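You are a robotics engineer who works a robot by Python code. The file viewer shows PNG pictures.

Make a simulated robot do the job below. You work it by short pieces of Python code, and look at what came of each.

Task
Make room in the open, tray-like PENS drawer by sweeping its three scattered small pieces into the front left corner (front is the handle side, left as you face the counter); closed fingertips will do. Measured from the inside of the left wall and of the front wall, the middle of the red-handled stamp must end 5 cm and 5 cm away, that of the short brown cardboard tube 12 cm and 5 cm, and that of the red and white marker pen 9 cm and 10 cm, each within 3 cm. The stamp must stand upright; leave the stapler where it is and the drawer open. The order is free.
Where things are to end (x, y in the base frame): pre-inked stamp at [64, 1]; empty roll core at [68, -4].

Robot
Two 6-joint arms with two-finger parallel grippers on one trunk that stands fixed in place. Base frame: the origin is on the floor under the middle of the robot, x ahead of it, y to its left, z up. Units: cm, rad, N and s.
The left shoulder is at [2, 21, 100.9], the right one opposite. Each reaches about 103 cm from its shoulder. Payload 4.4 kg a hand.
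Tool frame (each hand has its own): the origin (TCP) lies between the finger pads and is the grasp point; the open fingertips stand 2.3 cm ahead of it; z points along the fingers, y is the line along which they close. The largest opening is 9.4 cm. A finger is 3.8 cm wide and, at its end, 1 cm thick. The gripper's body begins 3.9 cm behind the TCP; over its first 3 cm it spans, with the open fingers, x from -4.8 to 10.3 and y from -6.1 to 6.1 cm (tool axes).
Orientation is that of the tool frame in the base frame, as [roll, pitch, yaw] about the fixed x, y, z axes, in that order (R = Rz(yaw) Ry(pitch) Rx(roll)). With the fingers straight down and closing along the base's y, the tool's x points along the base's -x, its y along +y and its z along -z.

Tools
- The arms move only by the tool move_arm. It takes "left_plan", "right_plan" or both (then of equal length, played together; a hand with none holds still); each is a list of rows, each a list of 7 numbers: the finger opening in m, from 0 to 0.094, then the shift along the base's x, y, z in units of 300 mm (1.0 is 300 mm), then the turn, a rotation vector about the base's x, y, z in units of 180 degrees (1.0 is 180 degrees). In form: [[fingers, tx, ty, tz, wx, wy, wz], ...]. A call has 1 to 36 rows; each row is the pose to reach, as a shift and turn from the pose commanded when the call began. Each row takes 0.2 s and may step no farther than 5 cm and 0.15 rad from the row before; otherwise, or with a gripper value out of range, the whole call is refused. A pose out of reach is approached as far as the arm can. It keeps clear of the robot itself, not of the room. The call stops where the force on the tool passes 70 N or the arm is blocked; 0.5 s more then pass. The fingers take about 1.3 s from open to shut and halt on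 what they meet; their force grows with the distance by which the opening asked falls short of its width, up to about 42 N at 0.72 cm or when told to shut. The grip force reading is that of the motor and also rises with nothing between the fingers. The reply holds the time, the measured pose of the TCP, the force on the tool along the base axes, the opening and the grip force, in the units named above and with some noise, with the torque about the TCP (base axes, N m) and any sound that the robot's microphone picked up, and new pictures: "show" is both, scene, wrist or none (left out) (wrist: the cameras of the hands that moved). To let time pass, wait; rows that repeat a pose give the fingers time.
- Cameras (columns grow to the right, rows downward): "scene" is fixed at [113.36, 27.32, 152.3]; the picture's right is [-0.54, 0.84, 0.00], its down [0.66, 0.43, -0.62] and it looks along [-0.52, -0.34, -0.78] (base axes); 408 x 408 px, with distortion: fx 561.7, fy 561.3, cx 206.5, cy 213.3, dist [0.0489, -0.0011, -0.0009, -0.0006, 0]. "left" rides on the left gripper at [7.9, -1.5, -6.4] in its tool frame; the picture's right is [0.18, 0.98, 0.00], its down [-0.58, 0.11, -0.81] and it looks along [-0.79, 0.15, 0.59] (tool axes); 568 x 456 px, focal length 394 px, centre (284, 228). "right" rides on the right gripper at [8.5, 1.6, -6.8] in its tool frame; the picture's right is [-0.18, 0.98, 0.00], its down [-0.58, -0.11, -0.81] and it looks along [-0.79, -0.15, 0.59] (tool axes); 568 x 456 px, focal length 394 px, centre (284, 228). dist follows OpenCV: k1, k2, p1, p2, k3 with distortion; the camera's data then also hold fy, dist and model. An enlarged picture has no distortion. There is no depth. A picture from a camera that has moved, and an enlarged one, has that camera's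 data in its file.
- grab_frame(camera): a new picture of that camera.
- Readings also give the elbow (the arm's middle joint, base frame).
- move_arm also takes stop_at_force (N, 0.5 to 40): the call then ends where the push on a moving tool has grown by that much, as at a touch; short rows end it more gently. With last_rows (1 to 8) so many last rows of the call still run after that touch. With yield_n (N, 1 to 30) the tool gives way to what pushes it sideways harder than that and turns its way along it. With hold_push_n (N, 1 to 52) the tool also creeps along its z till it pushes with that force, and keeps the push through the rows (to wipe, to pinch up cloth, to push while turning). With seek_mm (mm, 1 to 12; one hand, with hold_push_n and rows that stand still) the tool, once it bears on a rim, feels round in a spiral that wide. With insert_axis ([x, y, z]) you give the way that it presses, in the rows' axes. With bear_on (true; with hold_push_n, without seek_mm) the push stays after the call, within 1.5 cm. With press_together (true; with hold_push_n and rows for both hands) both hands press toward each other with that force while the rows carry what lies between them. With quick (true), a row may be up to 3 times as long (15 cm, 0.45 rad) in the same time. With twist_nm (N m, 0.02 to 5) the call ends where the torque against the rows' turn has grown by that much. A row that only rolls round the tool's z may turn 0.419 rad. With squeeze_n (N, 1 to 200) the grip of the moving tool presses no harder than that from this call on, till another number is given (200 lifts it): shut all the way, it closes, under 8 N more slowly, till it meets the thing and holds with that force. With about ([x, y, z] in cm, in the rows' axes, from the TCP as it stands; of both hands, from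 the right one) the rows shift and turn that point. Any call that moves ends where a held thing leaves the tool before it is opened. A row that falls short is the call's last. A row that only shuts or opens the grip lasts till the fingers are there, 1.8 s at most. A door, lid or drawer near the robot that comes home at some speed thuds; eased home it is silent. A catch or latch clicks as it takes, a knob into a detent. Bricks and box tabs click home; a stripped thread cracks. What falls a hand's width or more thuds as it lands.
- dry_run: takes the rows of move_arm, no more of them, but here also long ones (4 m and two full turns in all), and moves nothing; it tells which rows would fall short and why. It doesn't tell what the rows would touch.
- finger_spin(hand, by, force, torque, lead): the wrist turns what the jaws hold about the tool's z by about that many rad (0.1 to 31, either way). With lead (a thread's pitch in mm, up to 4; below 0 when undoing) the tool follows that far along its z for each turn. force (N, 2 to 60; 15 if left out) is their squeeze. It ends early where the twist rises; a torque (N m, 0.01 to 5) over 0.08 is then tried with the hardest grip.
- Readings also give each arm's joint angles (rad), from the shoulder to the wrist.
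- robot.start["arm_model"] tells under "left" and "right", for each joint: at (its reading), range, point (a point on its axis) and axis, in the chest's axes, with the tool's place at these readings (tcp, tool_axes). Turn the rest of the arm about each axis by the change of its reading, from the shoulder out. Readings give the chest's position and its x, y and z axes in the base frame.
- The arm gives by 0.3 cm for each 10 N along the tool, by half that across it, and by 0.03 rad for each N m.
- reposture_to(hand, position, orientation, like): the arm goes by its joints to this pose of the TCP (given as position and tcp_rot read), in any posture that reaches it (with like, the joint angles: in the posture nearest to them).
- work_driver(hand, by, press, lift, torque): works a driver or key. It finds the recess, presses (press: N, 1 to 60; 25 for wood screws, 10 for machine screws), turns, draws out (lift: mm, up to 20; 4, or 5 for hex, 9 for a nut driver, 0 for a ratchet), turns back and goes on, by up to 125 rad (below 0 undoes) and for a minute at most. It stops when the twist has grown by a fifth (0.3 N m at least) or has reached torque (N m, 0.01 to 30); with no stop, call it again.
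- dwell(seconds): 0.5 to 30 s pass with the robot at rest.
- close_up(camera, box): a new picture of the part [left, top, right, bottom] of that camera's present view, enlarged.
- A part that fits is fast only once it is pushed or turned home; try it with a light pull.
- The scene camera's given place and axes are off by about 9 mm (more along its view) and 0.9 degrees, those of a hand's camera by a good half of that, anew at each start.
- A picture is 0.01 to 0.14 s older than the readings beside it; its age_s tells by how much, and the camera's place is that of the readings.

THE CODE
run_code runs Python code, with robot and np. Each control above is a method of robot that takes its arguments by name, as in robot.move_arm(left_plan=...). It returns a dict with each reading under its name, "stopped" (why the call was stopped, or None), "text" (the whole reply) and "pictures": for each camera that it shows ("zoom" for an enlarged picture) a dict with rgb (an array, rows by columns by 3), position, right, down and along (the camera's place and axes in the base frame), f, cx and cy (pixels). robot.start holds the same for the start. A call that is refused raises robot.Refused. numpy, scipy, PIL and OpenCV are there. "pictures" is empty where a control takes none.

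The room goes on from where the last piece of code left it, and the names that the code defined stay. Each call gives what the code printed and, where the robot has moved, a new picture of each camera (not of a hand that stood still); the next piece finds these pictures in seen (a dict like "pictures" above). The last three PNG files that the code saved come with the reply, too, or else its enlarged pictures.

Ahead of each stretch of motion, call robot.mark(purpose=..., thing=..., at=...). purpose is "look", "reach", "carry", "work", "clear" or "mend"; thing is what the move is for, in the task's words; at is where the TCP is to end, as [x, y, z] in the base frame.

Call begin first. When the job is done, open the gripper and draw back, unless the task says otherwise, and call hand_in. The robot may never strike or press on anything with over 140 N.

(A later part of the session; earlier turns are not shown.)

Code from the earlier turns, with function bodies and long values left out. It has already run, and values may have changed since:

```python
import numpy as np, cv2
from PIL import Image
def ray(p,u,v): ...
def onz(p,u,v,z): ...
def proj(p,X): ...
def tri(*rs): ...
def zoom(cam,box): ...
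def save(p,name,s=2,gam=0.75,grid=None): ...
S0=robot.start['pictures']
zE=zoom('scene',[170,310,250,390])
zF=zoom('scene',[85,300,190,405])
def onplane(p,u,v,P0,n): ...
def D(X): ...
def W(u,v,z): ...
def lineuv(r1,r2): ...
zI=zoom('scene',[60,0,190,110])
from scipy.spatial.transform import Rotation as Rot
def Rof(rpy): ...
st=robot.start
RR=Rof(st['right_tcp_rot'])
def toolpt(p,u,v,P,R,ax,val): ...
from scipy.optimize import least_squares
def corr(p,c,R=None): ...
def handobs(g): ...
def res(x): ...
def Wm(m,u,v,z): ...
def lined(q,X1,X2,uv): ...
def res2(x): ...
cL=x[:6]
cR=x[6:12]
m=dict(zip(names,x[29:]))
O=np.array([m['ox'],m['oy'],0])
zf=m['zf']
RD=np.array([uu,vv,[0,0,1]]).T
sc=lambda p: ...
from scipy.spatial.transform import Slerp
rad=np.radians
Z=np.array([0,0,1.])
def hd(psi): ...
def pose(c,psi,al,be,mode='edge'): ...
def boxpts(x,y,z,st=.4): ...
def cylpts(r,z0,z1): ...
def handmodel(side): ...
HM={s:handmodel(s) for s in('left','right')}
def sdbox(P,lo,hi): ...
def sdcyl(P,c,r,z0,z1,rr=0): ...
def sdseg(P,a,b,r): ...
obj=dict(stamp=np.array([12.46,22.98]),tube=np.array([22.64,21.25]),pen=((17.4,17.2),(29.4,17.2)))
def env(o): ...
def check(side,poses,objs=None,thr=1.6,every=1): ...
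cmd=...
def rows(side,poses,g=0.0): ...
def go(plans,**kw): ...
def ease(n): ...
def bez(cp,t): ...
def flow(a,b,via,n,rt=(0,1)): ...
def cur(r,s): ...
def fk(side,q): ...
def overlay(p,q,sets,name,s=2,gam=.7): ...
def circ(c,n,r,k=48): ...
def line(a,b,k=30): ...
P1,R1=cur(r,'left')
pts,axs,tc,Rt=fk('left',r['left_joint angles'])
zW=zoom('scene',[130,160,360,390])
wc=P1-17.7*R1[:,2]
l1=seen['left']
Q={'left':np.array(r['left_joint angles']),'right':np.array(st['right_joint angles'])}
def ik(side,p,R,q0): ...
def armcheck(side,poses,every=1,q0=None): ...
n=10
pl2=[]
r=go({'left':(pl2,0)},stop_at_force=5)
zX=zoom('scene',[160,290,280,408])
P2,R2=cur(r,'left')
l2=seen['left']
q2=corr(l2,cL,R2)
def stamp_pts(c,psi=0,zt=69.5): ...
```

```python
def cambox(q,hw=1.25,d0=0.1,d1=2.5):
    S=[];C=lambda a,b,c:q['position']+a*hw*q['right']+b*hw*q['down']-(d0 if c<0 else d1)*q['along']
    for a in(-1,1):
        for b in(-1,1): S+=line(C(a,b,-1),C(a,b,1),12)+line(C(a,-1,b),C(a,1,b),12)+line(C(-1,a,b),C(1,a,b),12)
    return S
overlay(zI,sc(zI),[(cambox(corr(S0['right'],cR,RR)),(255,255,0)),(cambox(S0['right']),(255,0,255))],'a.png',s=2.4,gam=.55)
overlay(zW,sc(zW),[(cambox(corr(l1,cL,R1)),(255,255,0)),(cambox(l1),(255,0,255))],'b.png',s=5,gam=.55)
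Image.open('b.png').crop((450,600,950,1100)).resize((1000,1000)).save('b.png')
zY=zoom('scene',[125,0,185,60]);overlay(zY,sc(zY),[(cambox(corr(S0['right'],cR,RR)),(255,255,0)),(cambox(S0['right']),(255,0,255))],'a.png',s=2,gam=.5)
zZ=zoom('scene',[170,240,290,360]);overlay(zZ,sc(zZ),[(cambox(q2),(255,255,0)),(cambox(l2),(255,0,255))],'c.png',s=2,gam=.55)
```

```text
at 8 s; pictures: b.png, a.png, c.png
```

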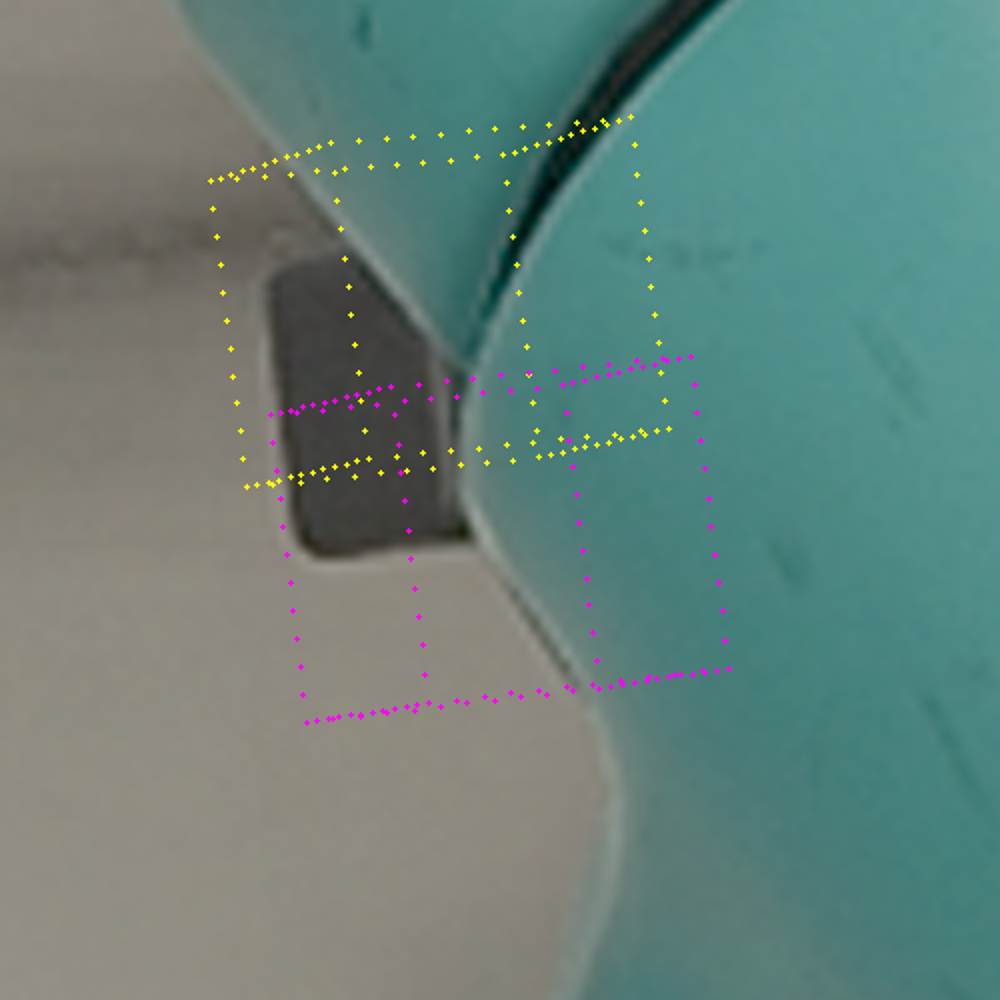

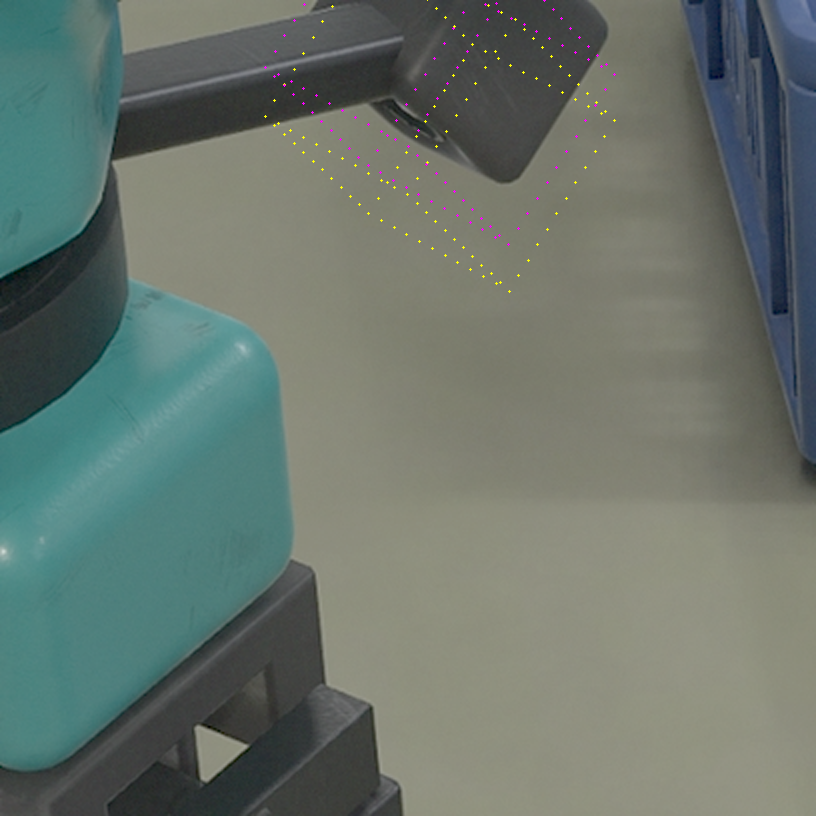

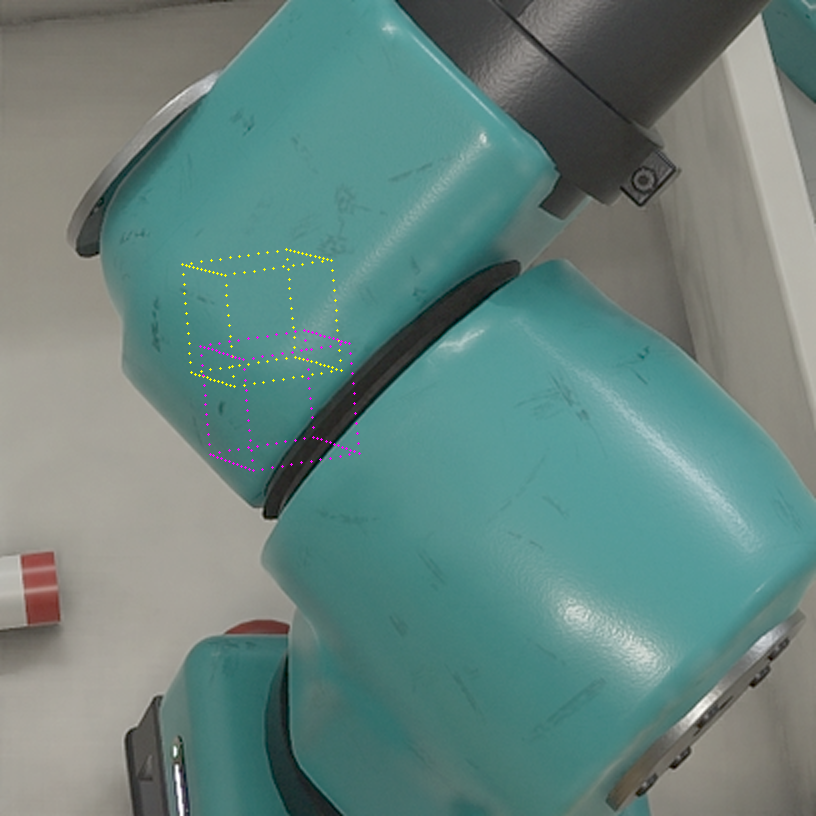

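```python
zf=67.92
for s_,sg in(('left',-1),('right',1)):
    al=np.array([-.79,-.15*sg,.59]);ri=np.array([-.18*sg,.98,0]);dn=np.array([-.58,-.11*sg,-.81])
    HM[s_]['cam']=np.array([8.75,1.6*sg,-7.2])+boxpts((-1.2,1.2),(-1.2,1.2),(-2.4,0))@np.array([ri,dn,al])
obj['stamp']=np.array([12.45,23.08])
def sm(x): x=np.clip(x,0,1);return x*x*(3-2*x)
def integ(c0,psif,s):
    if s<=0: return np.array(c0)+hd(psif(0))[:2]*s
    ss=np.linspace(0,s,200);return np.array(c0)+np.mean([hd(psif(a))[:2] for a in ss],0)*s
psiS=lambda s:25.6*sm((s-.2)/4.3)
def stamp_pose(s):
    c=integ(obj['stamp'],psiS,s);psi=psiS(s)
    al=np.interp(s,[-.49,0,2,5,14],[2,4.5,9.5,11,13]);be=np.interp(s,[0,6],[15,10])
    z=zf+.36+3.77*np.sin(rad(al))+np.sin(rad(be))+np.interp(s,[-.49,0],[.11,0])
    return pose((*(c-1.53*hd(psi)[:2]),z),psi,al,be),dict(stamp=c if s>0 else obj['stamp'])
ss=[-.49,0,1,2,4,6,10,14,17,18.5]
check('left',[stamp_pose(s)[0] for s in ss],[stamp_pose(s)[1] for s in ss]);print(stamp_pose(18.5)[1]);armcheck('left',[stamp_pose(s)[0] for s in ss],1)
```

```text
0 [11.87 27.05 70.94] reach 81.8 tip/floor 0.45; fing/knob 0.51; body/knob 0.29; wrist/counter 0.89
1 [11.89 26.65 70.91] reach 82.1 tip/floor 0.34; fing/knob 0.23; body/knob 0.19; wrist/counter 0.65
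2 [12.09 25.76 70.98] reach 82.5 tip/floor 0.35; tip/knob 1.54; fing/knob 0.44; body/knob 0.46; wrist/counter 0.77
3 [12.53 24.86 71.04] reach 83.5 tip/floor 0.35; tip/knob 1.48; fing/knob 0.65; body/knob 0.73; wrist/counter 0.63
4 [12.95 22.79 71.05] reach 84.1 tip/floor 0.35; tip/knob 1.49; fing/knob 0.71; body/knob 0.81
5 [12.21 20.96 71.05] reach 82.8 tip/floor 0.34; tip/knob 1.52; fing/knob 0.77; body/knob 0.87
6 [10.51 17.38 71.07] reach 79.5 tip/floor 0.34; tip/knob 1.49; fing/knob 0.83; body/knob 0.98
7 [ 8.8  13.79 71.09] reach 76.2 tip/floor 0.34; tip/knob 1.47; fing/knob 0.86; body/knob 1.08
8 [ 7.51 11.09 71.09] reach 73.5 tip/floor 0.34; tip/knob 1.47; fing/knob 0.86; body/knob 1.08
9 [ 6.86  9.73 71.09] reach 72.1 tip/floor 0.34; tip/knob 1.47; fing/knob 0.86; body/left 1.01; body/knob 1.08; cam/front 0.87
{'stamp': array([5.47, 6.11])}
0 q [-0.11  1.43  0.    0.76 -0.19  0.84  0.9 ] e 0.00 zmin 83.1 {'front': 16.4, 'left': 6.5, 'right': 24.7, 'counter': 1.1}
1 q [-0.11  1.44  0.    0.72 -0.14  0.89  0.86] e 0.00 zmin 83.0 {'front': 16.9, 'left': 6.5, 'right': 24.6, 'counter': 0.8}
2 q [-0.11  1.46  0.    0.67 -0.1   0.97  0.8 ] e 0.00 zmin 83.0 {'front': 17.0, 'left': 6.9, 'right': 24.2, 'counter': 0.7}
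3 q [-0.12  1.52  0.    0.52 -0.07  1.13  0.66] e 0.00 zmin 83.0 {'front': 16.7, 'left': 7.7, 'right': 23.1, 'counter': 0.6}
4 q [-0.15  1.58  0.    0.42 -0.09  1.28  0.45] e 0.00 zmin 83.1 {'front': 14.9, 'left': 9.2, 'right': 21.4, 'counter': 1.4}
5 q [-0.16  1.49  0.    0.63 -0.11  1.19  0.47] e 0.00 zmin 83.2 {'front': 14.7, 'left': 9.2, 'right': 21.6, 'counter': 3.1}
6 q [-0.18  1.38  0.    0.93 -0.11  1.02  0.51] e 0.00 zmin 83.1 {'front': 12.6, 'left': 8.0, 'right': 23.3, 'counter': 6.2}
7 q [-0.2   1.3   0.    1.13 -0.11  0.91  0.54] e 0.00 zmin 83.1 {'front': 9.6, 'left': 6.9, 'right': 25.0, 'counter': 9.5}
8 q [-0.22  1.26  0.    1.27 -0.11  0.82  0.56] e 0.00 zmin 83.1 {'front': 7.5, 'left': 6.2, 'right': 26.4, 'counter': 12.2}
9 q [-0.23  1.23  0.    1.33 -0.11  0.78  0.58] e 0.00 zmin 83.1 {'front': 6.7, 'left': 5.8, 'right': 27.1, 'counter': 13.6}
at 8 s; pictures: none, as the robot has not moved
```

```python
psiS=lambda s:27.5*sm((s-.8)/5.0)
def stamp_pose(s):
    c=integ(obj['stamp'],psiS,s);psi=psiS(s)
    al=np.interp(s,[-.49,0,2,5,14],[2,4,7.5,10,13]);be=np.interp(s,[2,12],[15,10])
    z=zf+.42+3.77*np.sin(rad(al))+np.sin(rad(be))+np.interp(s,[-.49,0],[.05,0])
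    return pose((*(c-1.53*hd(psi)[:2]),z),psi,al,be),dict(stamp=c if s>0 else obj['stamp'])
ss=np.r_[-.35,-.15,.1,.4,.8,1.25,np.arange(1.75,8.3,.5),8.6,8.8]
print(len(ss),stamp_pose(18.5)[1])
robot.mark(purpose='work',thing='red-handled stamp',at=[float(a) for a in stamp_pose(18.5)[0][0]])
r=go({'left':([stamp_pose(s)[0] for s in ss],0)},stop_at_force=6)
def handview(side,r,sets,name='h.png'):
    p=robot.grab_frame(camera=side)['pictures'][side];P,R=cur(r,side);q=corr(p,cL if side=='left' else cR,R)
    overlay(p,q,sets,name,gam=.5);return p,q
p3,q3=handview('left',r,[(stamp_pts(stamp_pose(8.8)[1]['stamp'],27.5,69.68),(255,255,0))])
```

```text
22 {'stamp': array([5.43, 6.22])}
left at [11.28 18.48 70.86] err [ 0.05  0.09 -0.27] [-0.12 -0.35  0.32] F [0.3, 1.2, 0.3] w 0.03 q [-0.171, 1.401, 0.0, 0.855, -0.093, 1.044, 0.45]
stopped: None clock 12.8 []
at 13 s; pictures: scene, left, h.png
```

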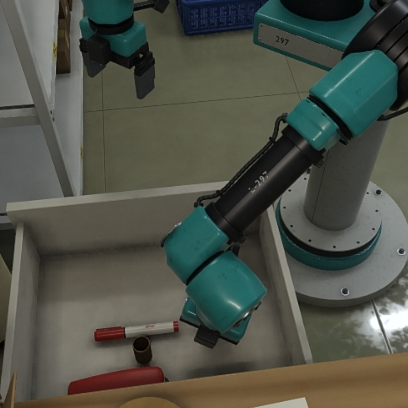

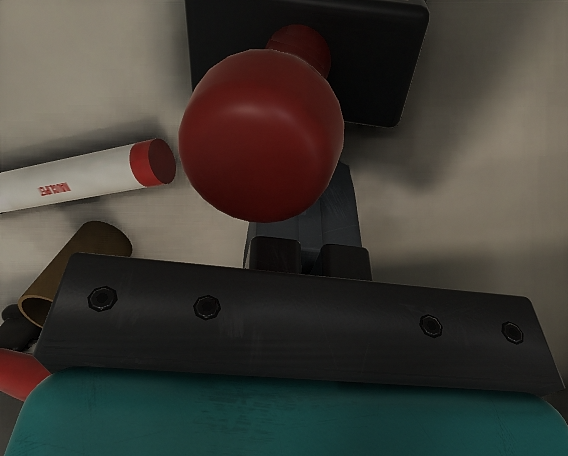

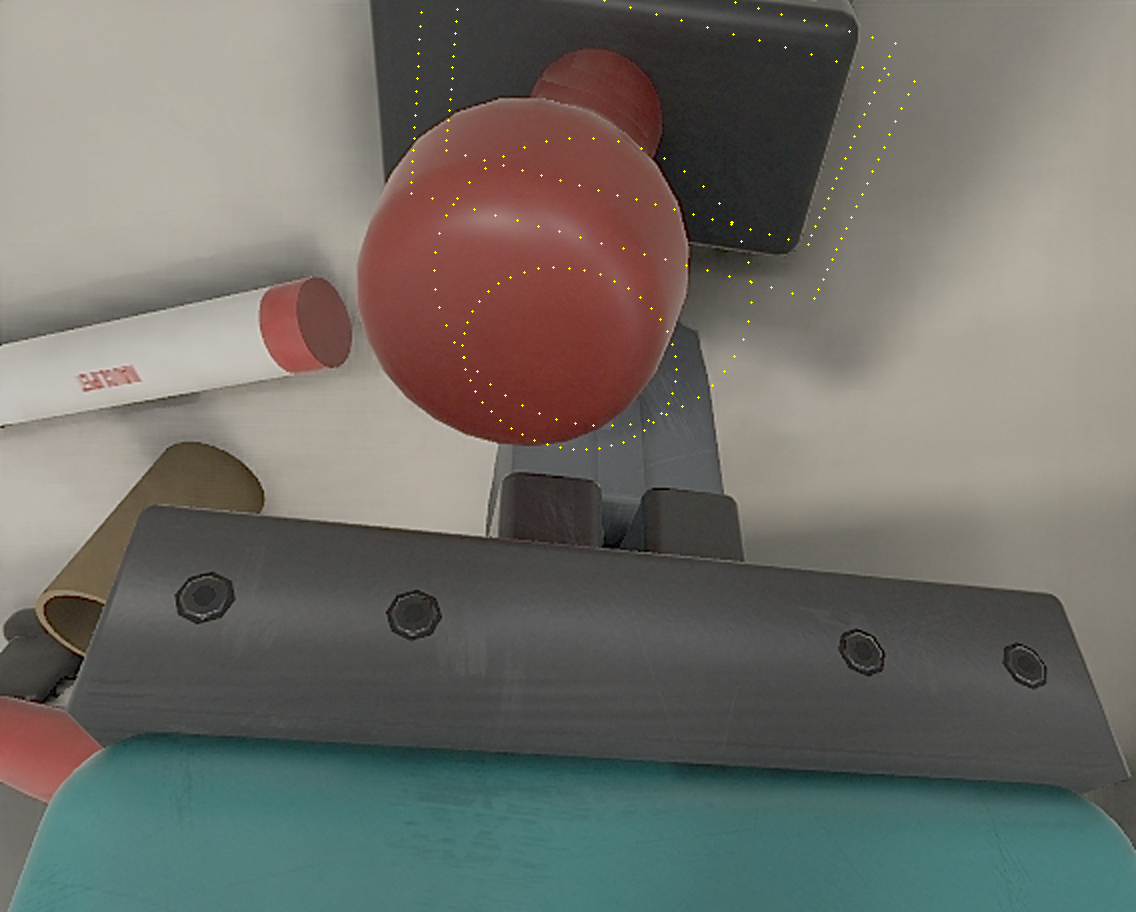

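```python
Q['left']=np.array(r['left_joint angles'])
A_=[D(onz(q3,u/2,v/2,69.65)) for u,v in((797,254),(860,22),(370,0),(385,180),(692,241))];print(np.array(A_))
d=A_[1]-A_[0];print(np.degrees(np.arctan2(-d[0],-d[1])),np.linalg.norm(d));d=A_[2]-A_[3];print(np.degrees(np.arctan2(-d[0],-d[1])));d=A_[4]-A_[0];print(np.degrees(np.arctan2(-d[1],d[0])))
print('knob',D(onz(q3,522/2,272/2,74.4)),'before',D(onz(q2,528/2,372/2,74.4)),'neck',D(onz(q3,596/2,112/2,69.7)))
P,R=cur(r,'left');print([D(P+R@np.array([x,y,2.33])) for x in(1.87,-1.87) for y in(-1,1)],stamp_pose(8.8)[1])
print('pen end',D(onz(q3,325/2,322/2,zf+.9)), tri(ray(q3,325/2,322/2),ray(sc(zF),726/2,206/2)))
X,e=tri(ray(q3,325/2,322/2),ray(sc(zF),726/2,206/2));print(D(X))
print(r['text'])
```

```text
[[ 8.05 16.87 69.65]
 [ 7.05 14.09 69.65]
 [12.8  12.34 69.65]
 [13.63 14.53 69.65]
 [ 9.46 16.37 69.65]]
19.78427870400943 2.9543865691544173
20.756479412754736
19.525011821135006
knob [10.23 14.2  74.4 ] before [12.43 22.91 74.4 ] neck [10.33 14.32 69.7 ]
[array([11.46, 15.83, 69.17]), array([ 9.72, 16.72, 68.76]), array([13.27, 19.02, 68.48]), array([11.53, 19.92, 68.07])] {'stamp': array([ 9.9 , 14.83])}
pen end [16.39 16.94 68.82] (array([80.44,  0.26, 68.45]), [0.007185289604479208, 0.007185289604486724])
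[16.67 17.11 68.45]
clock: 12.8
left_position: [78.02, 5.27, 70.86]
left_tcp_rot: [-2.932, -0.187, -2.958]
left_wrist_force: [0.3, 1.2, 0.3]
left_ft_torque: [-0.03, 0.01, 0.0]
left_gripper_width: 0.03
left_grip_force: 29.0
left_joint angles: [-0.171, 1.401, 0.0, 0.855, -0.093, 1.044, 0.45]
left_elbow: [48.15, 14.93, 107.11]
right_position: [56.24, -26.99, 92.66]
right_tcp_rot: [3.142, 0.001, -3.141]
right_wrist_force: [0.0, 0.0, -0.7]
right_ft_torque: [0.0, 0.0, -0.01]
right_gripper_width: 9.4
right_grip_force: 0.0
right_joint angles: [-0.066, 0.538, 0.0, 2.04, -0.581, 0.672, 0.545]
right_elbow: [29.45, -32.3, 137.23]
left joints allow a turn about the tool's z of: [3.316, -2.443]
chest position: [0.1, -0.03, 100.94]
chest axes: [[1.0, 0.0, 0.0], [0.0, 1.0, 0.0], [0.0, 0.0, 1.0]]
at 13 s; pictures: none, as the robot has not moved
```

```python
c1=np.array([10.33,14.42]);c0=stamp_pose(8.8)[1]['stamp']
def stamp_pose2(s,k=1):
    psi=27.5+1.5*sm(s/3);h=hd(29)[:2];t=np.array([-h[1],h[0]])
    lat=(c1-c0)@t+.05
    c=c0+h*s+t*lat*k
    al=np.interp(s,[0,6],[11.3,13]);be=np.interp(s,[0,6],[11.6,12])
    z=zf+.42+3.77*np.sin(rad(al))+np.sin(rad(be))
    return pose((*(c-1.53*hd(psi)[:2]),z),psi,al,be),dict(stamp=c)
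sk=[(.02,.4),(.08,.85),(.3,1),(.7,1)]+[(s,1) for s in np.r_[np.arange(1.2,9.3,.5),9.6,9.9,10.1]]
pp=[stamp_pose2(*a) for a in sk]
check('left',[p[0] for p in pp],[p[1] for p in pp],every=6);print(pp[-1][1])
robot.mark(purpose='work',thing='red-handled stamp',at=[float(a) for a in pp[-1][0][0]])
r=go({'left':([p[0] for p in pp],0)},stop_at_force=5)
p4,q4=handview('left',r,[(stamp_pts(pp[-1][1]['stamp'],29,69.68),(255,255,0)),(line(W(0,0,zf),W(0,30,zf)),(0,255,255))])
```

```text
0 [11.53 18.25 71.13] reach 80.5 tip/floor 0.41; tip/knob 1.42; fing/knob 0.76; body/knob 0.95
6 [10.89 16.15 71.15] reach 79.0 tip/floor 0.41; tip/knob 1.40; fing/knob 0.78; body/knob 1.02
12 [ 9.47 13.54 71.17] reach 76.5 tip/floor 0.41; tip/knob 1.37; fing/knob 0.81; body/knob 1.12
18 [ 8.01 10.92 71.18] reach 73.8 tip/floor 0.41; tip/knob 1.36; fing/knob 0.82; body/knob 1.15
23 [ 7.09  9.26 71.18] reach 72.1 tip/floor 0.41; tip/knob 1.36; fing/knob 0.82; body/left 1.14; body/knob 1.15; cam/front 0.73
{'stamp': array([5.55, 5.69])}
left at [ 7.23  9.12 71.27] err [-0.02 -0.2   0.09] [-0.07 -0.23 -0.09] F [0.0, -0.1, 0.0] w 0.03 q [-0.229, 1.234, 0.0, 1.328, -0.079, 0.78, 0.49]
stopped: None clock 18.0 []
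at 18 s; pictures: scene, left, h.png
```

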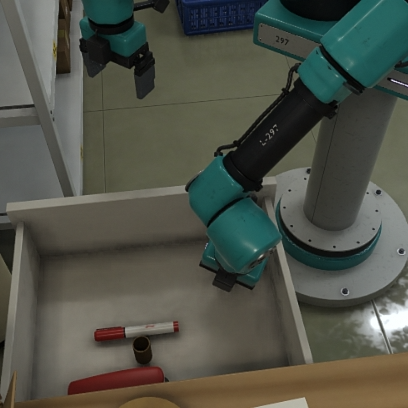

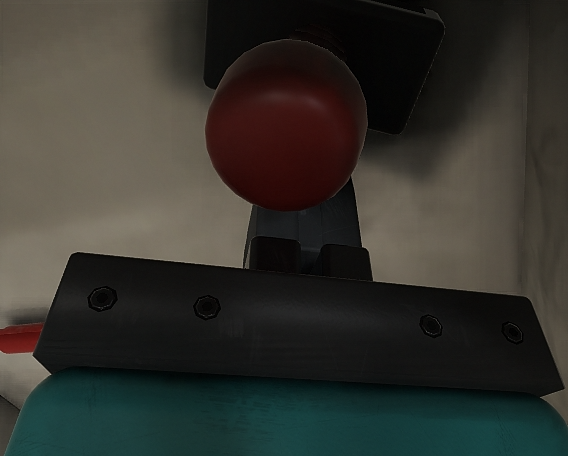

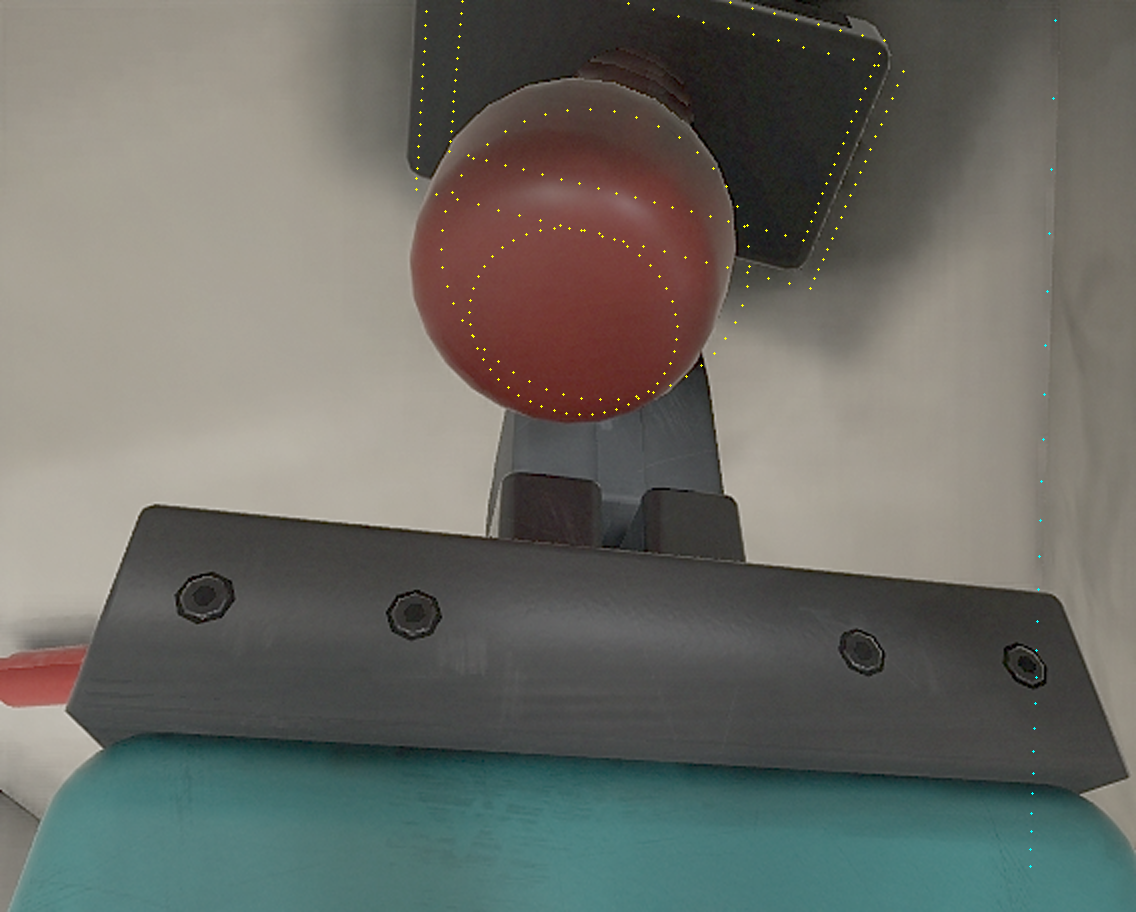

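```python
Q['left']=np.array(r['left_joint angles'])
A_=[D(onz(q4,u/2,v/2,69.6)) for u,v in((803,270),(893,47),(407,172))];print(np.array(A_),(A_[1]+A_[2])/2)
obj['stamp']=((A_[1]+A_[2])/2)[:2]
parkL=(W(-17,15,94),pose((0,0,0),29,0,0)[1])
a=cmd['left'];sl=Slerp([0,1],Rot.from_matrix([a[1],parkL[1]]))
pl=[(bez([a[0],W(11,16,73),W(12,16,90),W(4,15,95),parkL[0]],t),sl(sm((t-.15)/.85)).as_matrix()) for t in ease(16)]
check('left',pl,thr=2.0);print(max(np.linalg.norm(p[0]-q[0]) for p,q in zip(pl,pl[1:])))
```

```text
[[ 3.68  8.23 69.6 ]
 [ 2.23  5.54 69.6 ]
 [ 9.02  5.3  69.6 ]] [ 5.62  5.42 69.6 ]
0 [ 7.27  9.56 71.27] reach 72.4 tip/floor 0.50; tip/knob 1.63; fing/knob 1.33; body/left 1.31; body/knob 1.67; cam/front 1.04
1 [ 7.73 10.34 71.65] reach 73.1 tip/floor 0.88; body/left 1.80; cam/front 1.88
2 [ 8.37 11.42 72.54] reach 74.2 tip/floor 1.78
3 [ 9.02 12.57 74.14] reach 75.1 
4 [ 9.48 13.61 76.51] reach 75.8 
5 [ 9.54 14.43 79.49] reach 76.0 
6 [ 8.98 14.98 82.8 ] reach 75.5 
7 [ 7.63 15.27 86.07] reach 74.3 
8 [ 5.4  15.35 88.96] reach 72.4 
9 [ 2.3  15.31 91.23] reach 69.9 
10 [-1.51 15.21 92.79] reach 67.0 
11 [-5.72 15.11 93.67] reach 63.8 
12 [-9.9  15.04 94.05] reach 60.9 
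13 [-13.53  15.01  94.1 ] reach 58.5 
14 [-16.07  15.    94.04] reach 56.9 
15 [-17.  15.  94.] reach 56.3 
4.302726307344079
at 18 s; pictures: none, as the robot has not moved
```

```python
robot.mark(purpose='clear',thing='red-handled stamp',at=[float(a) for a in parkL[0]])
r=go({'left':(pl,0)});Q['left']=np.array(r['left_joint angles'])
zS=zoom('scene',[80,215,290,408]);save(zS,'zS.png',s=2.4)
T0=np.array([22.64,21.25]);LEAD=.55
def psiT(s): return float(np.interp(s,[0,3.4,4.4,12.4,13.6],[85,85,80,11,2.5]))
def tube_pose(s,off=np.zeros(2),psif=None):
    psif=psif or psiT
    G=integ(T0+LEAD*hd(85)[:2],psif,s)+off;psi=psif(s);h=hd(psi)[:2];c=G-LEAD*h
    al=np.interp(s,[0,13,23],[3,3,19]);be=np.interp(s,[0,8,15],[-26,-22,0])
    z=zf+.42+3.77*np.sin(rad(al))+abs(np.sin(rad(be)))
    return pose((*(c-1.4*h),z),psi,al,be),dict(tube=c if s>0 else T0)
ss=[-1,0,2,4,6,8,9,10,11,12,13,14,16,20,23];pp=[tube_pose(s) for s in ss]
check('right',[p[0] for p in pp],[p[1] for p in pp]);armcheck('right',[p[0] for p in pp],2)
for s,p in zip(ss,pp):
    c=p[1]['tube'];print(s,c,psiT(s),'gap to pen %.2f'%(sdbox(np.array([[*c,0]]),(16.67,16.25,-9),(30,18.15,9))[0]-1.35))
```

```text
left at [-17.1   15.07  94.05] err [-0.02  0.12  0.05] [-0.29 -0.17 -0.17] F [0.2, -0.4, -0.3] w 0.03 q [-0.11, 0.541, 0.0, 2.007, -0.546, 0.705, 0.74]
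stopped: None clock 21.6 []
0 [27.1  20.67 70.95] reach 84.8 tip/floor 0.41; tip/tube 1.02; fing/tube 1.13; fing/pen 1.55
1 [26.1  20.58 70.95] reach 84.1 tip/floor 0.41; tip/tube 0.03; fing/tube 0.13; fing/pen 1.47
2 [24.1  20.45 70.95] reach 83.2 tip/floor 0.41; tip/tube 0.03; fing/tube 0.12; fing/pen 1.36
3 [22.13 20.5  70.95] reach 82.7 tip/floor 0.41; tip/tube 0.03; fing/tube 0.12; fing/pen 1.33
4 [20.14 21.11 70.95] reach 83.9 tip/floor 0.41; tip/stapler 1.56; tip/tube 0.03; fing/tube 0.13; fing/pen 1.49
5 [18.02 21.2  70.95] reach 85.0 tip/floor 0.41; tip/stapler 1.42; tip/tube 0.03; tip/pen 1.48; fing/tube 0.13; fing/pen 1.32
6 [16.9  21.07 70.94] reach 85.5 tip/floor 0.40; tip/tube 0.03; tip/pen 1.49; fing/tube 0.14; fing/pen 1.32; box/stapler 1.45
7 [15.8  20.76 70.92] reach 85.6 tip/floor 0.40; tip/tube 0.03; fing/tube 0.13; fing/pen 1.50; box/stapler 1.30
8 [14.75 20.27 70.9 ] reach 85.3 tip/floor 0.40; tip/tube 0.03; fing/tube 0.12; box/stapler 1.34
9 [13.78 19.61 70.87] reach 84.7 tip/floor 0.39; tip/tube 0.03; fing/tube 0.13
10 [12.97 18.79 70.83] reach 83.7 tip/floor 0.39; tip/tube 0.03; fing/tube 0.14
11 [12.49 17.9  70.84] reach 82.9 tip/floor 0.39; tip/tube 0.03; fing/tube 0.18
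12 [12.29 16.03 70.88] reach 81.7 tip/floor 0.39; tip/tube 0.03; fing/tube 0.29
13 [12.11 12.25 71.04] reach 80.1 tip/floor 0.39; tip/tube 0.03; fing/tube 0.51
14 [11.98  9.4  71.13] reach 78.8 tip/floor 0.39; tip/tube 0.03; fing/tube 0.67; cam/front 1.15
0 q [-0.13  1.68  0.    0.2  -0.02  0.98  0.87] e 0.14 zmin 81.7 {'front': 5.5, 'left': 16.9, 'right': 9.2, 'counter': 11.3}
2 q [-0.16  1.85  0.   -0.16 -0.04  1.19  0.9 ] e 0.00 zmin 81.9 {'front': 3.2, 'left': 11.7, 'right': 11.8, 'counter': 11.3}
4 q [-0.2   1.8   0.   -0.04  0.01  1.25  0.62] e 0.00 zmin 82.1 {'front': 4.9, 'left': 12.0, 'right': 13.7, 'counter': 9.9}
6 q [-0.23  1.7   0.    0.2  -0.01  1.27  0.24] e 0.52 zmin 82.6 {'front': 7.6, 'left': 13.2, 'right': 16.2, 'counter': 8.5}
8 q [-0.27  1.71  0.    0.22 -0.12  1.34  0.03] e 0.38 zmin 83.3 {'front': 8.3, 'left': 10.5, 'right': 19.2, 'counter': 7.1}
10 q [-0.31  1.87  0.   -0.07 -0.24  1.54 -0.22] e 0.00 zmin 83.7 {'front': 5.2, 'left': 7.6, 'right': 22.3, 'counter': 6.4}
12 q [-0.33  1.98  0.   -0.28 -0.37  1.69 -0.3 ] e 0.00 zmin 83.6 {'front': 2.4, 'left': 5.1, 'right': 24.6, 'counter': 6.9}
14 q [-0.32  2.09  0.   -0.49 -0.45  1.97 -0.38] e 0.00 zmin 80.9 {'front': -0.7, 'left': 2.3, 'right': 24.3, 'counter': 9.3}
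-1 [22.64 21.25] 85.0 gap to pen 1.75
0 [22.64 21.25] 85.0 gap to pen 1.75
2 [20.65 21.08] 85.0 gap to pen 1.58
4 [18.65 20.91] 82.0 gap to pen 1.41
6 [16.69 20.53] 66.2 gap to pen 1.03
8 [14.92 19.6 ] 48.95 gap to pen 0.92
9 [14.16 18.95] 40.325 gap to pen 1.28
10 [13.51 18.19] 31.700000000000003 gap to pen 1.81
11 [12.98 17.34] 23.075000000000003 gap to pen 2.34
12 [12.58 16.42] 14.450000000000003 gap to pen 2.74
13 [12.33 15.45] 6.75 gap to pen 3.06
14 [12.23 14.46] 2.5 gap to pen 3.44
16 [12.13 12.46] 2.5 gap to pen 4.56
20 [11.95  8.48] 2.5 gap to pen 7.74
23 [11.81  5.49] 2.5 gap to pen 10.46
at 22 s; pictures: scene, left, zS.png
```

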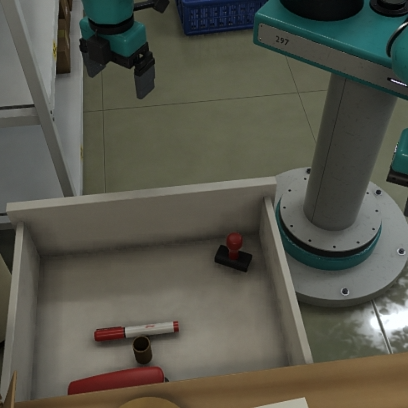

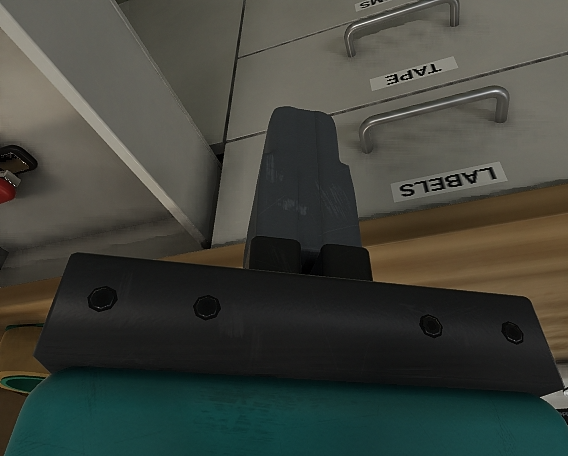

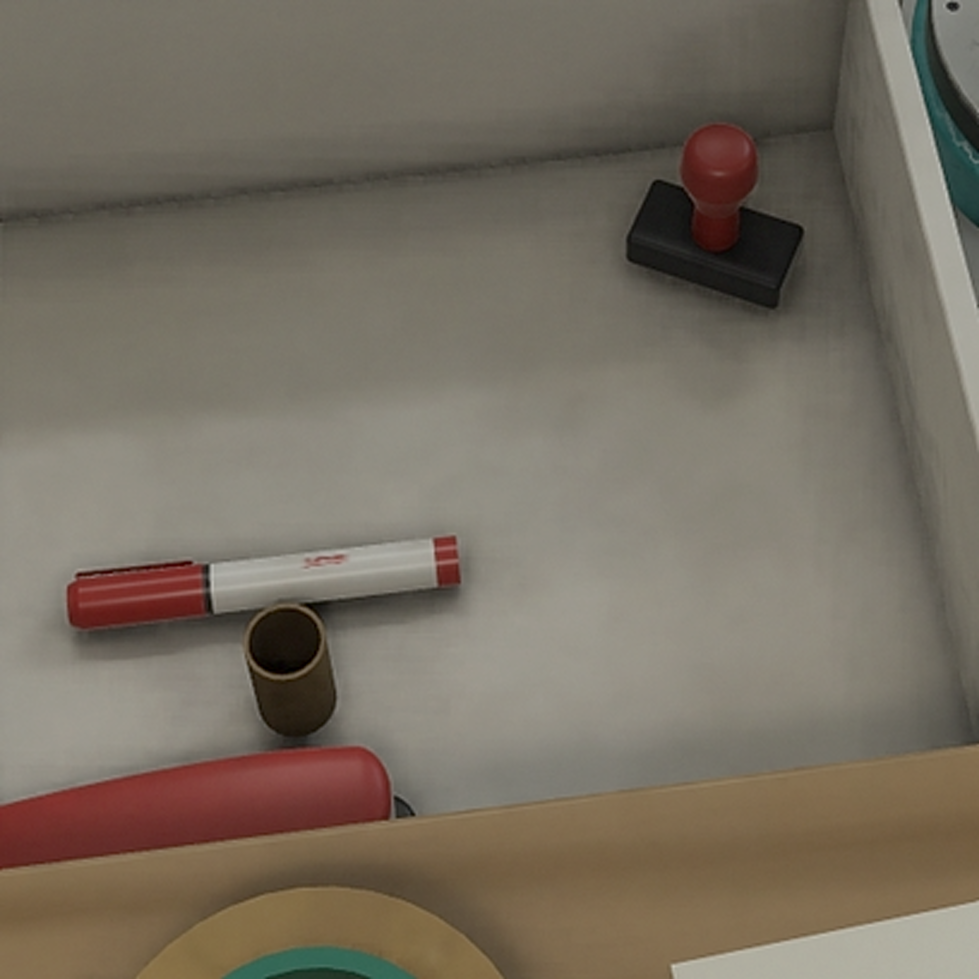

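```python
A_=[D(onz(sc(zS),u/2.4,v/2.4,69.6)) for u,v in((655,180),(806,228),(779,288),(625,238))];print(np.array(A_),np.mean(A_,0));obj['stamp']=np.mean(A_,0)[:2]
def ik(side,p,R,q0):
    idx=[0,1,3,4,5,6]
    def f(x):
        q=np.zeros(7);q[idx]=x;_,_,t,Rt=fk(side,q);return np.r_[t-p,20*Rot.from_matrix(Rt@R.T).as_rotvec()]
    x0=np.array(q0)[idx];x0[2]=max(x0[2],.7);x0[1]=min(x0[1],1.45)
    s=least_squares(f,x0);q=np.zeros(7);q[idx]=s.x;return q,np.abs(s.fun).max()
def psiT(s): return float(np.interp(s,[0,3.5,5.5,8,10.5,16.5,17.5],[82,82,72,54,43,-2,-6]))
def tube_pose(s,off=np.zeros(2),psif=None):
    psif=psif or psiT
    G=integ(T0+LEAD*hd(82)[:2],psif,s)+off;psi=psif(s);h=hd(psi)[:2];c=G-LEAD*h
    al=np.interp(s,[0,12,16,24],[2.5,2.5,5,19]);be=np.interp(s,[0,8,17],[-28,-27,0])
    z=zf+.42+3.77*np.sin(rad(al))+abs(np.sin(rad(be)))
    return pose((*(c-1.4*h),z),psi,al,be),dict(tube=c if s>0 else T0)
ss=[-1,0,2,4,6,7,8,9,10,11,12,13,14,16,20,24];pp=[tube_pose(s) for s in ss]
check('right',[p[0] for p in pp],[p[1] for p in pp]);armcheck('right',[p[0] for p in pp],2)
for s,p in zip(ss,pp):
    c=p[1]['tube'];print(s,c,round(psiT(s)),'gap to pen %.2f'%(sdbox(np.array([[*c,0]]),(16.67,16.25,-9),(30,18.15,9))[0]-1.35))
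print(robot.dry_run(right_plan=rows('right',[p[0] for p in pp]))['text'])
```

```text
[[ 7.64  2.77 69.6 ]
 [ 2.31  5.71 69.6 ]
 [ 3.78  8.22 69.6 ]
 [ 9.15  5.25 69.6 ]] [ 5.72  5.49 69.6 ]
0 [27.11 20.83 70.93] reach 84.7 tip/floor 0.41; tip/tube 1.02; fing/tube 1.11; fing/pen 1.60
1 [26.12 20.69 70.93] reach 84.1 tip/floor 0.41; tip/tube 0.03; fing/tube 0.11; fing/pen 1.47
2 [24.14 20.42 70.93] reach 82.8 tip/floor 0.41; tip/tube 0.03; tip/pen 1.58; fing/tube 0.11; fing/pen 1.24
3 [22.18 20.31 70.93] reach 82.0 tip/floor 0.41; tip/tube 0.03; tip/pen 1.41; fing/tube 0.11; fing/pen 1.10
4 [20.23 20.56 70.93] reach 82.5 tip/floor 0.41; tip/tube 0.03; tip/pen 1.34; fing/tube 0.11; fing/pen 1.06
5 [19.23 20.64 70.93] reach 83.0 tip/floor 0.41; tip/tube 0.03; tip/pen 1.24; fing/tube 0.11; fing/pen 1.00
6 [18.23 20.59 70.93] reach 83.4 tip/floor 0.41; tip/tube 0.03; tip/pen 1.09; fing/tube 0.11; fing/pen 0.86
7 [17.25 20.34 70.94] reach 83.5 tip/floor 0.41; tip/tube 0.03; tip/pen 1.12; fing/tube 0.11; fing/pen 0.88
8 [16.29 20.01 70.93] reach 83.5 tip/floor 0.40; tip/tube 0.03; tip/pen 1.33; fing/tube 0.11; fing/pen 1.10
9 [15.28 19.67 70.92] reach 83.5 tip/floor 0.40; tip/tube 0.03; fing/tube 0.12; fing/pen 1.43
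10 [14.24 19.29 70.9 ] reach 83.5 tip/floor 0.40; tip/tube 0.03; fing/tube 0.11
11 [13.26 18.78 70.9 ] reach 83.3 tip/floor 0.40; tip/tube 0.03; fing/tube 0.13
12 [12.35 18.14 70.89] reach 82.9 tip/floor 0.39; tip/tube 0.03; fing/tube 0.16
13 [10.8  16.48 70.85] reach 81.1 tip/floor 0.39; tip/tube 0.03; fing/tube 0.20
14 [10.45 12.73 70.98] reach 79.0 tip/floor 0.39; tip/tube 0.03; fing/tube 0.44
15 [10.83  8.97 71.13] reach 77.6 tip/floor 0.39; tip/tube 0.03; fing/tube 0.67; body/knob 0.88; cam/front 0.73
0 q [-0.13  1.68  0.    0.19  0.02  0.97  0.79] e 0.14 zmin 81.4 {'front': 5.2, 'left': 17.0, 'right': 8.8, 'counter': 11.6}
2 q [-0.15  1.52  0.    0.6   0.01  0.74  0.82] e 0.00 zmin 81.4 {'front': 6.9, 'left': 17.0, 'right': 11.3, 'counter': 11.9}
4 q [-0.18  1.51  0.    0.61  0.08  0.82  0.58] e 0.00 zmin 81.4 {'front': 7.6, 'left': 15.7, 'right': 13.2, 'counter': 11.3}
6 q [-0.19  1.57  0.    0.49  0.12  1.    0.35] e 0.00 zmin 81.5 {'front': 7.8, 'left': 15.7, 'right': 13.6, 'counter': 10.4}
8 q [-0.23  1.57  0.    0.51  0.02  1.07  0.3 ] e 0.00 zmin 82.3 {'front': 9.0, 'left': 13.4, 'right': 16.1, 'counter': 9.4}
10 q [-0.27  1.57  0.    0.54 -0.08  1.14  0.17] e 0.00 zmin 83.0 {'front': 10.0, 'left': 10.9, 'right': 19.0, 'counter': 8.5}
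12 q [-0.3   1.54  0.    0.65 -0.2   1.15  0.01] e 0.00 zmin 83.5 {'front': 11.0, 'left': 8.2, 'right': 22.2, 'counter': 8.2}
14 q [-0.35  1.41  0.    1.04 -0.47  1.07 -0.12] e 0.00 zmin 83.7 {'front': 11.2, 'left': 5.0, 'right': 27.3, 'counter': 12.1}
15 q [-0.33  1.38  0.    1.13 -0.51  1.13 -0.09] e 0.00 zmin 83.2 {'front': 10.1, 'left': 4.5, 'right': 27.1, 'counter': 13.8}
-1 [22.64 21.25] 82 gap to pen 1.75
0 [22.64 21.25] 82 gap to pen 1.75
2 [20.66 20.97] 82 gap to pen 1.47
4 [18.68 20.71] 80 gap to pen 1.21
6 [16.72 20.27] 68 gap to pen 0.77
7 [15.79 19.9 ] 61 gap to pen 0.61
8 [14.91 19.43] 54 gap to pen 0.82
9 [14.1  18.84] 50 gap to pen 1.31
10 [13.34 18.19] 45 gap to pen 1.98
11 [12.62 17.5 ] 39 gap to pen 2.70
12 [11.98 16.73] 32 gap to pen 3.34
13 [11.45 15.88] 24 gap to pen 3.88
14 [11.04 14.97] 17 gap to pen 4.43
16 [10.58 13.02] 2 gap to pen 5.54
20 [10.83  9.05] -6 gap to pen 7.92
24 [11.24  5.08] -6 gap to pen 11.07
every row is in reach
at 22 s; pictures: scene
```

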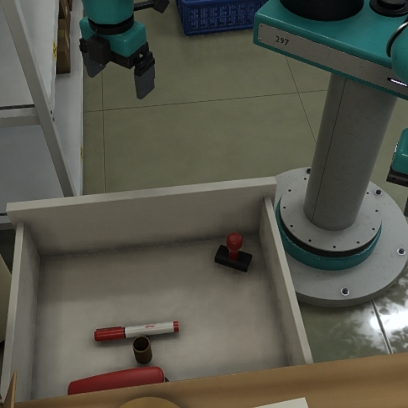

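```python
def psiT(s): return float(np.interp(s,[0,3.7,5.7,8.2,10,15.3,16.5],[83,83,73,54,44,-2,-8]))
def tube_pose(s,off=np.zeros(2),psif=None):
    psif=psif or psiT
    G=integ(T0+LEAD*hd(83)[:2],psif,s)+off;psi=psif(s);h=hd(psi)[:2];c=G-LEAD*h
    al=np.interp(s,[-.8,0,12,16,24],[1,2.5,2.5,5,19]);be=np.interp(s,[0,8.5,17],[-31,-27,0])
    z=zf+.42+3.77*np.sin(rad(al))+abs(np.sin(rad(be)))
    return pose((*(c-1.4*h),z),psi,al,be),dict(tube=c if s>0 else T0)
t0=tube_pose(-.8)[0];d0=D(t0[0])
pl=flow(cmd['right'],t0,[W(24,5,97),W(d0[0]+.8,d0[1]-4,90),W(d0[0]+.5,d0[1],75)],22,rt=(0,.8))
check('right',pl,thr=2.5);armcheck('right',pl,3);print(max(np.linalg.norm(p[0]-q[0]) for p,q in zip(pl,pl[1:])))
print(robot.dry_run(right_plan=rows('right',pl))['text'])
```

```text
0 [ 22.01 -18.35  92.8 ] reach 55.8 
1 [ 22.15 -16.73  93.06] reach 57.0 
2 [ 22.39 -14.25  93.4 ] reach 58.9 
3 [ 22.73 -11.13  93.69] reach 61.3 
4 [23.15 -7.58 93.82] reach 64.0 
5 [23.65 -3.8  93.68] reach 66.8 
6 [24.19 -0.   93.17] reach 69.6 
7 [24.76  3.66 92.23] reach 72.2 
8 [25.31  7.06 90.86] reach 74.6 
9 [25.82 10.1  89.08] reach 76.6 
10 [26.26 12.72 86.97] reach 78.3 
11 [26.61 14.91 84.63] reach 79.6 
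12 [26.86 16.67 82.2 ] reach 80.6 
13 [27.02 18.02 79.8 ] reach 81.3 
14 [27.09 19.02 77.57] reach 81.8 
15 [27.1  19.7  75.62] reach 82.2 tip/tube 1.63
16 [27.07 20.14 74.  ] reach 82.7 tip/tube 0.97; fing/tube 1.98
17 [27.02 20.4  72.75] reach 83.1 tip/floor 2.29; tip/stapler 2.42; tip/tube 0.95; fing/tube 1.18
18 [26.96 20.53 71.86] reach 83.3 tip/floor 1.40; tip/stapler 2.29; tip/tube 0.91; tip/pen 2.20; fing/tube 0.94; fing/pen 1.93
19 [26.91 20.58 71.28] reach 83.4 tip/floor 0.82; tip/stapler 2.24; tip/tube 0.87; tip/pen 1.95; fing/floor 2.38; fing/tube 0.90; fing/pen 1.60
20 [26.87 20.59 70.97] reach 83.5 tip/floor 0.51; tip/stapler 2.22; tip/tube 0.84; tip/pen 1.79; fing/floor 2.06; fing/tube 0.87; fing/pen 1.45
21 [26.86 20.59 70.86] reach 83.5 tip/floor 0.40; tip/stapler 2.22; tip/tube 0.83; tip/pen 1.75; fing/floor 1.96; fing/tube 0.86; fing/pen 1.40
0 q [-0.07  0.54  0.    2.03 -0.57  0.68  0.54] e 0.00 zmin 106.1 {'front': 28.2, 'left': 33.6, 'right': 35.8, 'counter': 51.4}
3 q [-0.13  0.64  0.    1.82 -0.44  0.74  0.54] e 0.00 zmin 106.9 {'front': 26.8, 'left': 32.6, 'right': 33.5, 'counter': 45.8}
6 q [-0.17  0.82  0.    1.48 -0.29  0.82  0.57] e 0.00 zmin 105.9 {'front': 24.4, 'left': 32.3, 'right': 29.9, 'counter': 37.5}
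9 q [-0.18  1.05  0.    1.11 -0.16  0.85  0.64] e 0.00 zmin 101.1 {'front': 19.9, 'left': 30.3, 'right': 24.7, 'counter': 28.7}
12 q [-0.16  1.27  0.    0.83 -0.05  0.79  0.73] e 0.00 zmin 93.2 {'front': 13.9, 'left': 25.8, 'right': 17.4, 'counter': 20.5}
15 q [-0.14  1.42  0.    0.66  0.04  0.7   0.8 ] e 0.00 zmin 85.6 {'front': 8.8, 'left': 21.7, 'right': 11.7, 'counter': 15.1}
18 q [-0.13  1.53  0.    0.53  0.04  0.73  0.79] e 0.00 zmin 81.8 {'front': 6.6, 'left': 19.3, 'right': 9.4, 'counter': 12.7}
21 q [-0.12  1.55  0.    0.5   0.04  0.74  0.78] e 0.00 zmin 80.8 {'front': 5.8, 'left': 18.6, 'right': 9.0, 'counter': 12.3}
3.8719689484618387
every row is in reach
at 22 s; pictures: scene
```

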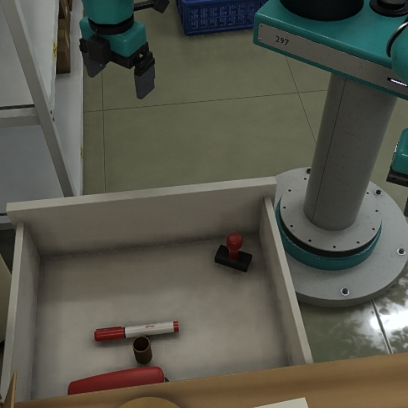

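```python
robot.mark(purpose='reach',thing='short brown cardboard tube',at=[float(a) for a in t0[0]])
r=go({'right':(pl,np.clip(np.linspace(.086,-.09,22),0,.094))});Q['right']=np.array(r['right_joint angles'])
def tube_pts(c): return circ(W(*c,zf),Z,1.35)+circ(W(*c,zf+4.5),Z,1.35)
def tip_pts(r,side):
    P,R=cur(r,side);return [P+R@np.array([1.87,y,z]) for y in(-1,0,1) for z in np.linspace(0,2.33,6)]
p5,q5=handview('right',r,[(tube_pts(T0),(255,255,0)),(tip_pts(r,'right'),(255,0,255))])
```

```text
right at [26.86 20.72 71.01] err [0.1  0.08 0.15] [-0.07  0.14  0.14] F [0.1, -0.3, -1.3] w 0.01 q [-0.126, 1.555, 0.0, 0.49, 0.042, 0.747, 0.784]
stopped: None clock 26.3 []
at 26 s; pictures: scene, right, h.png
```

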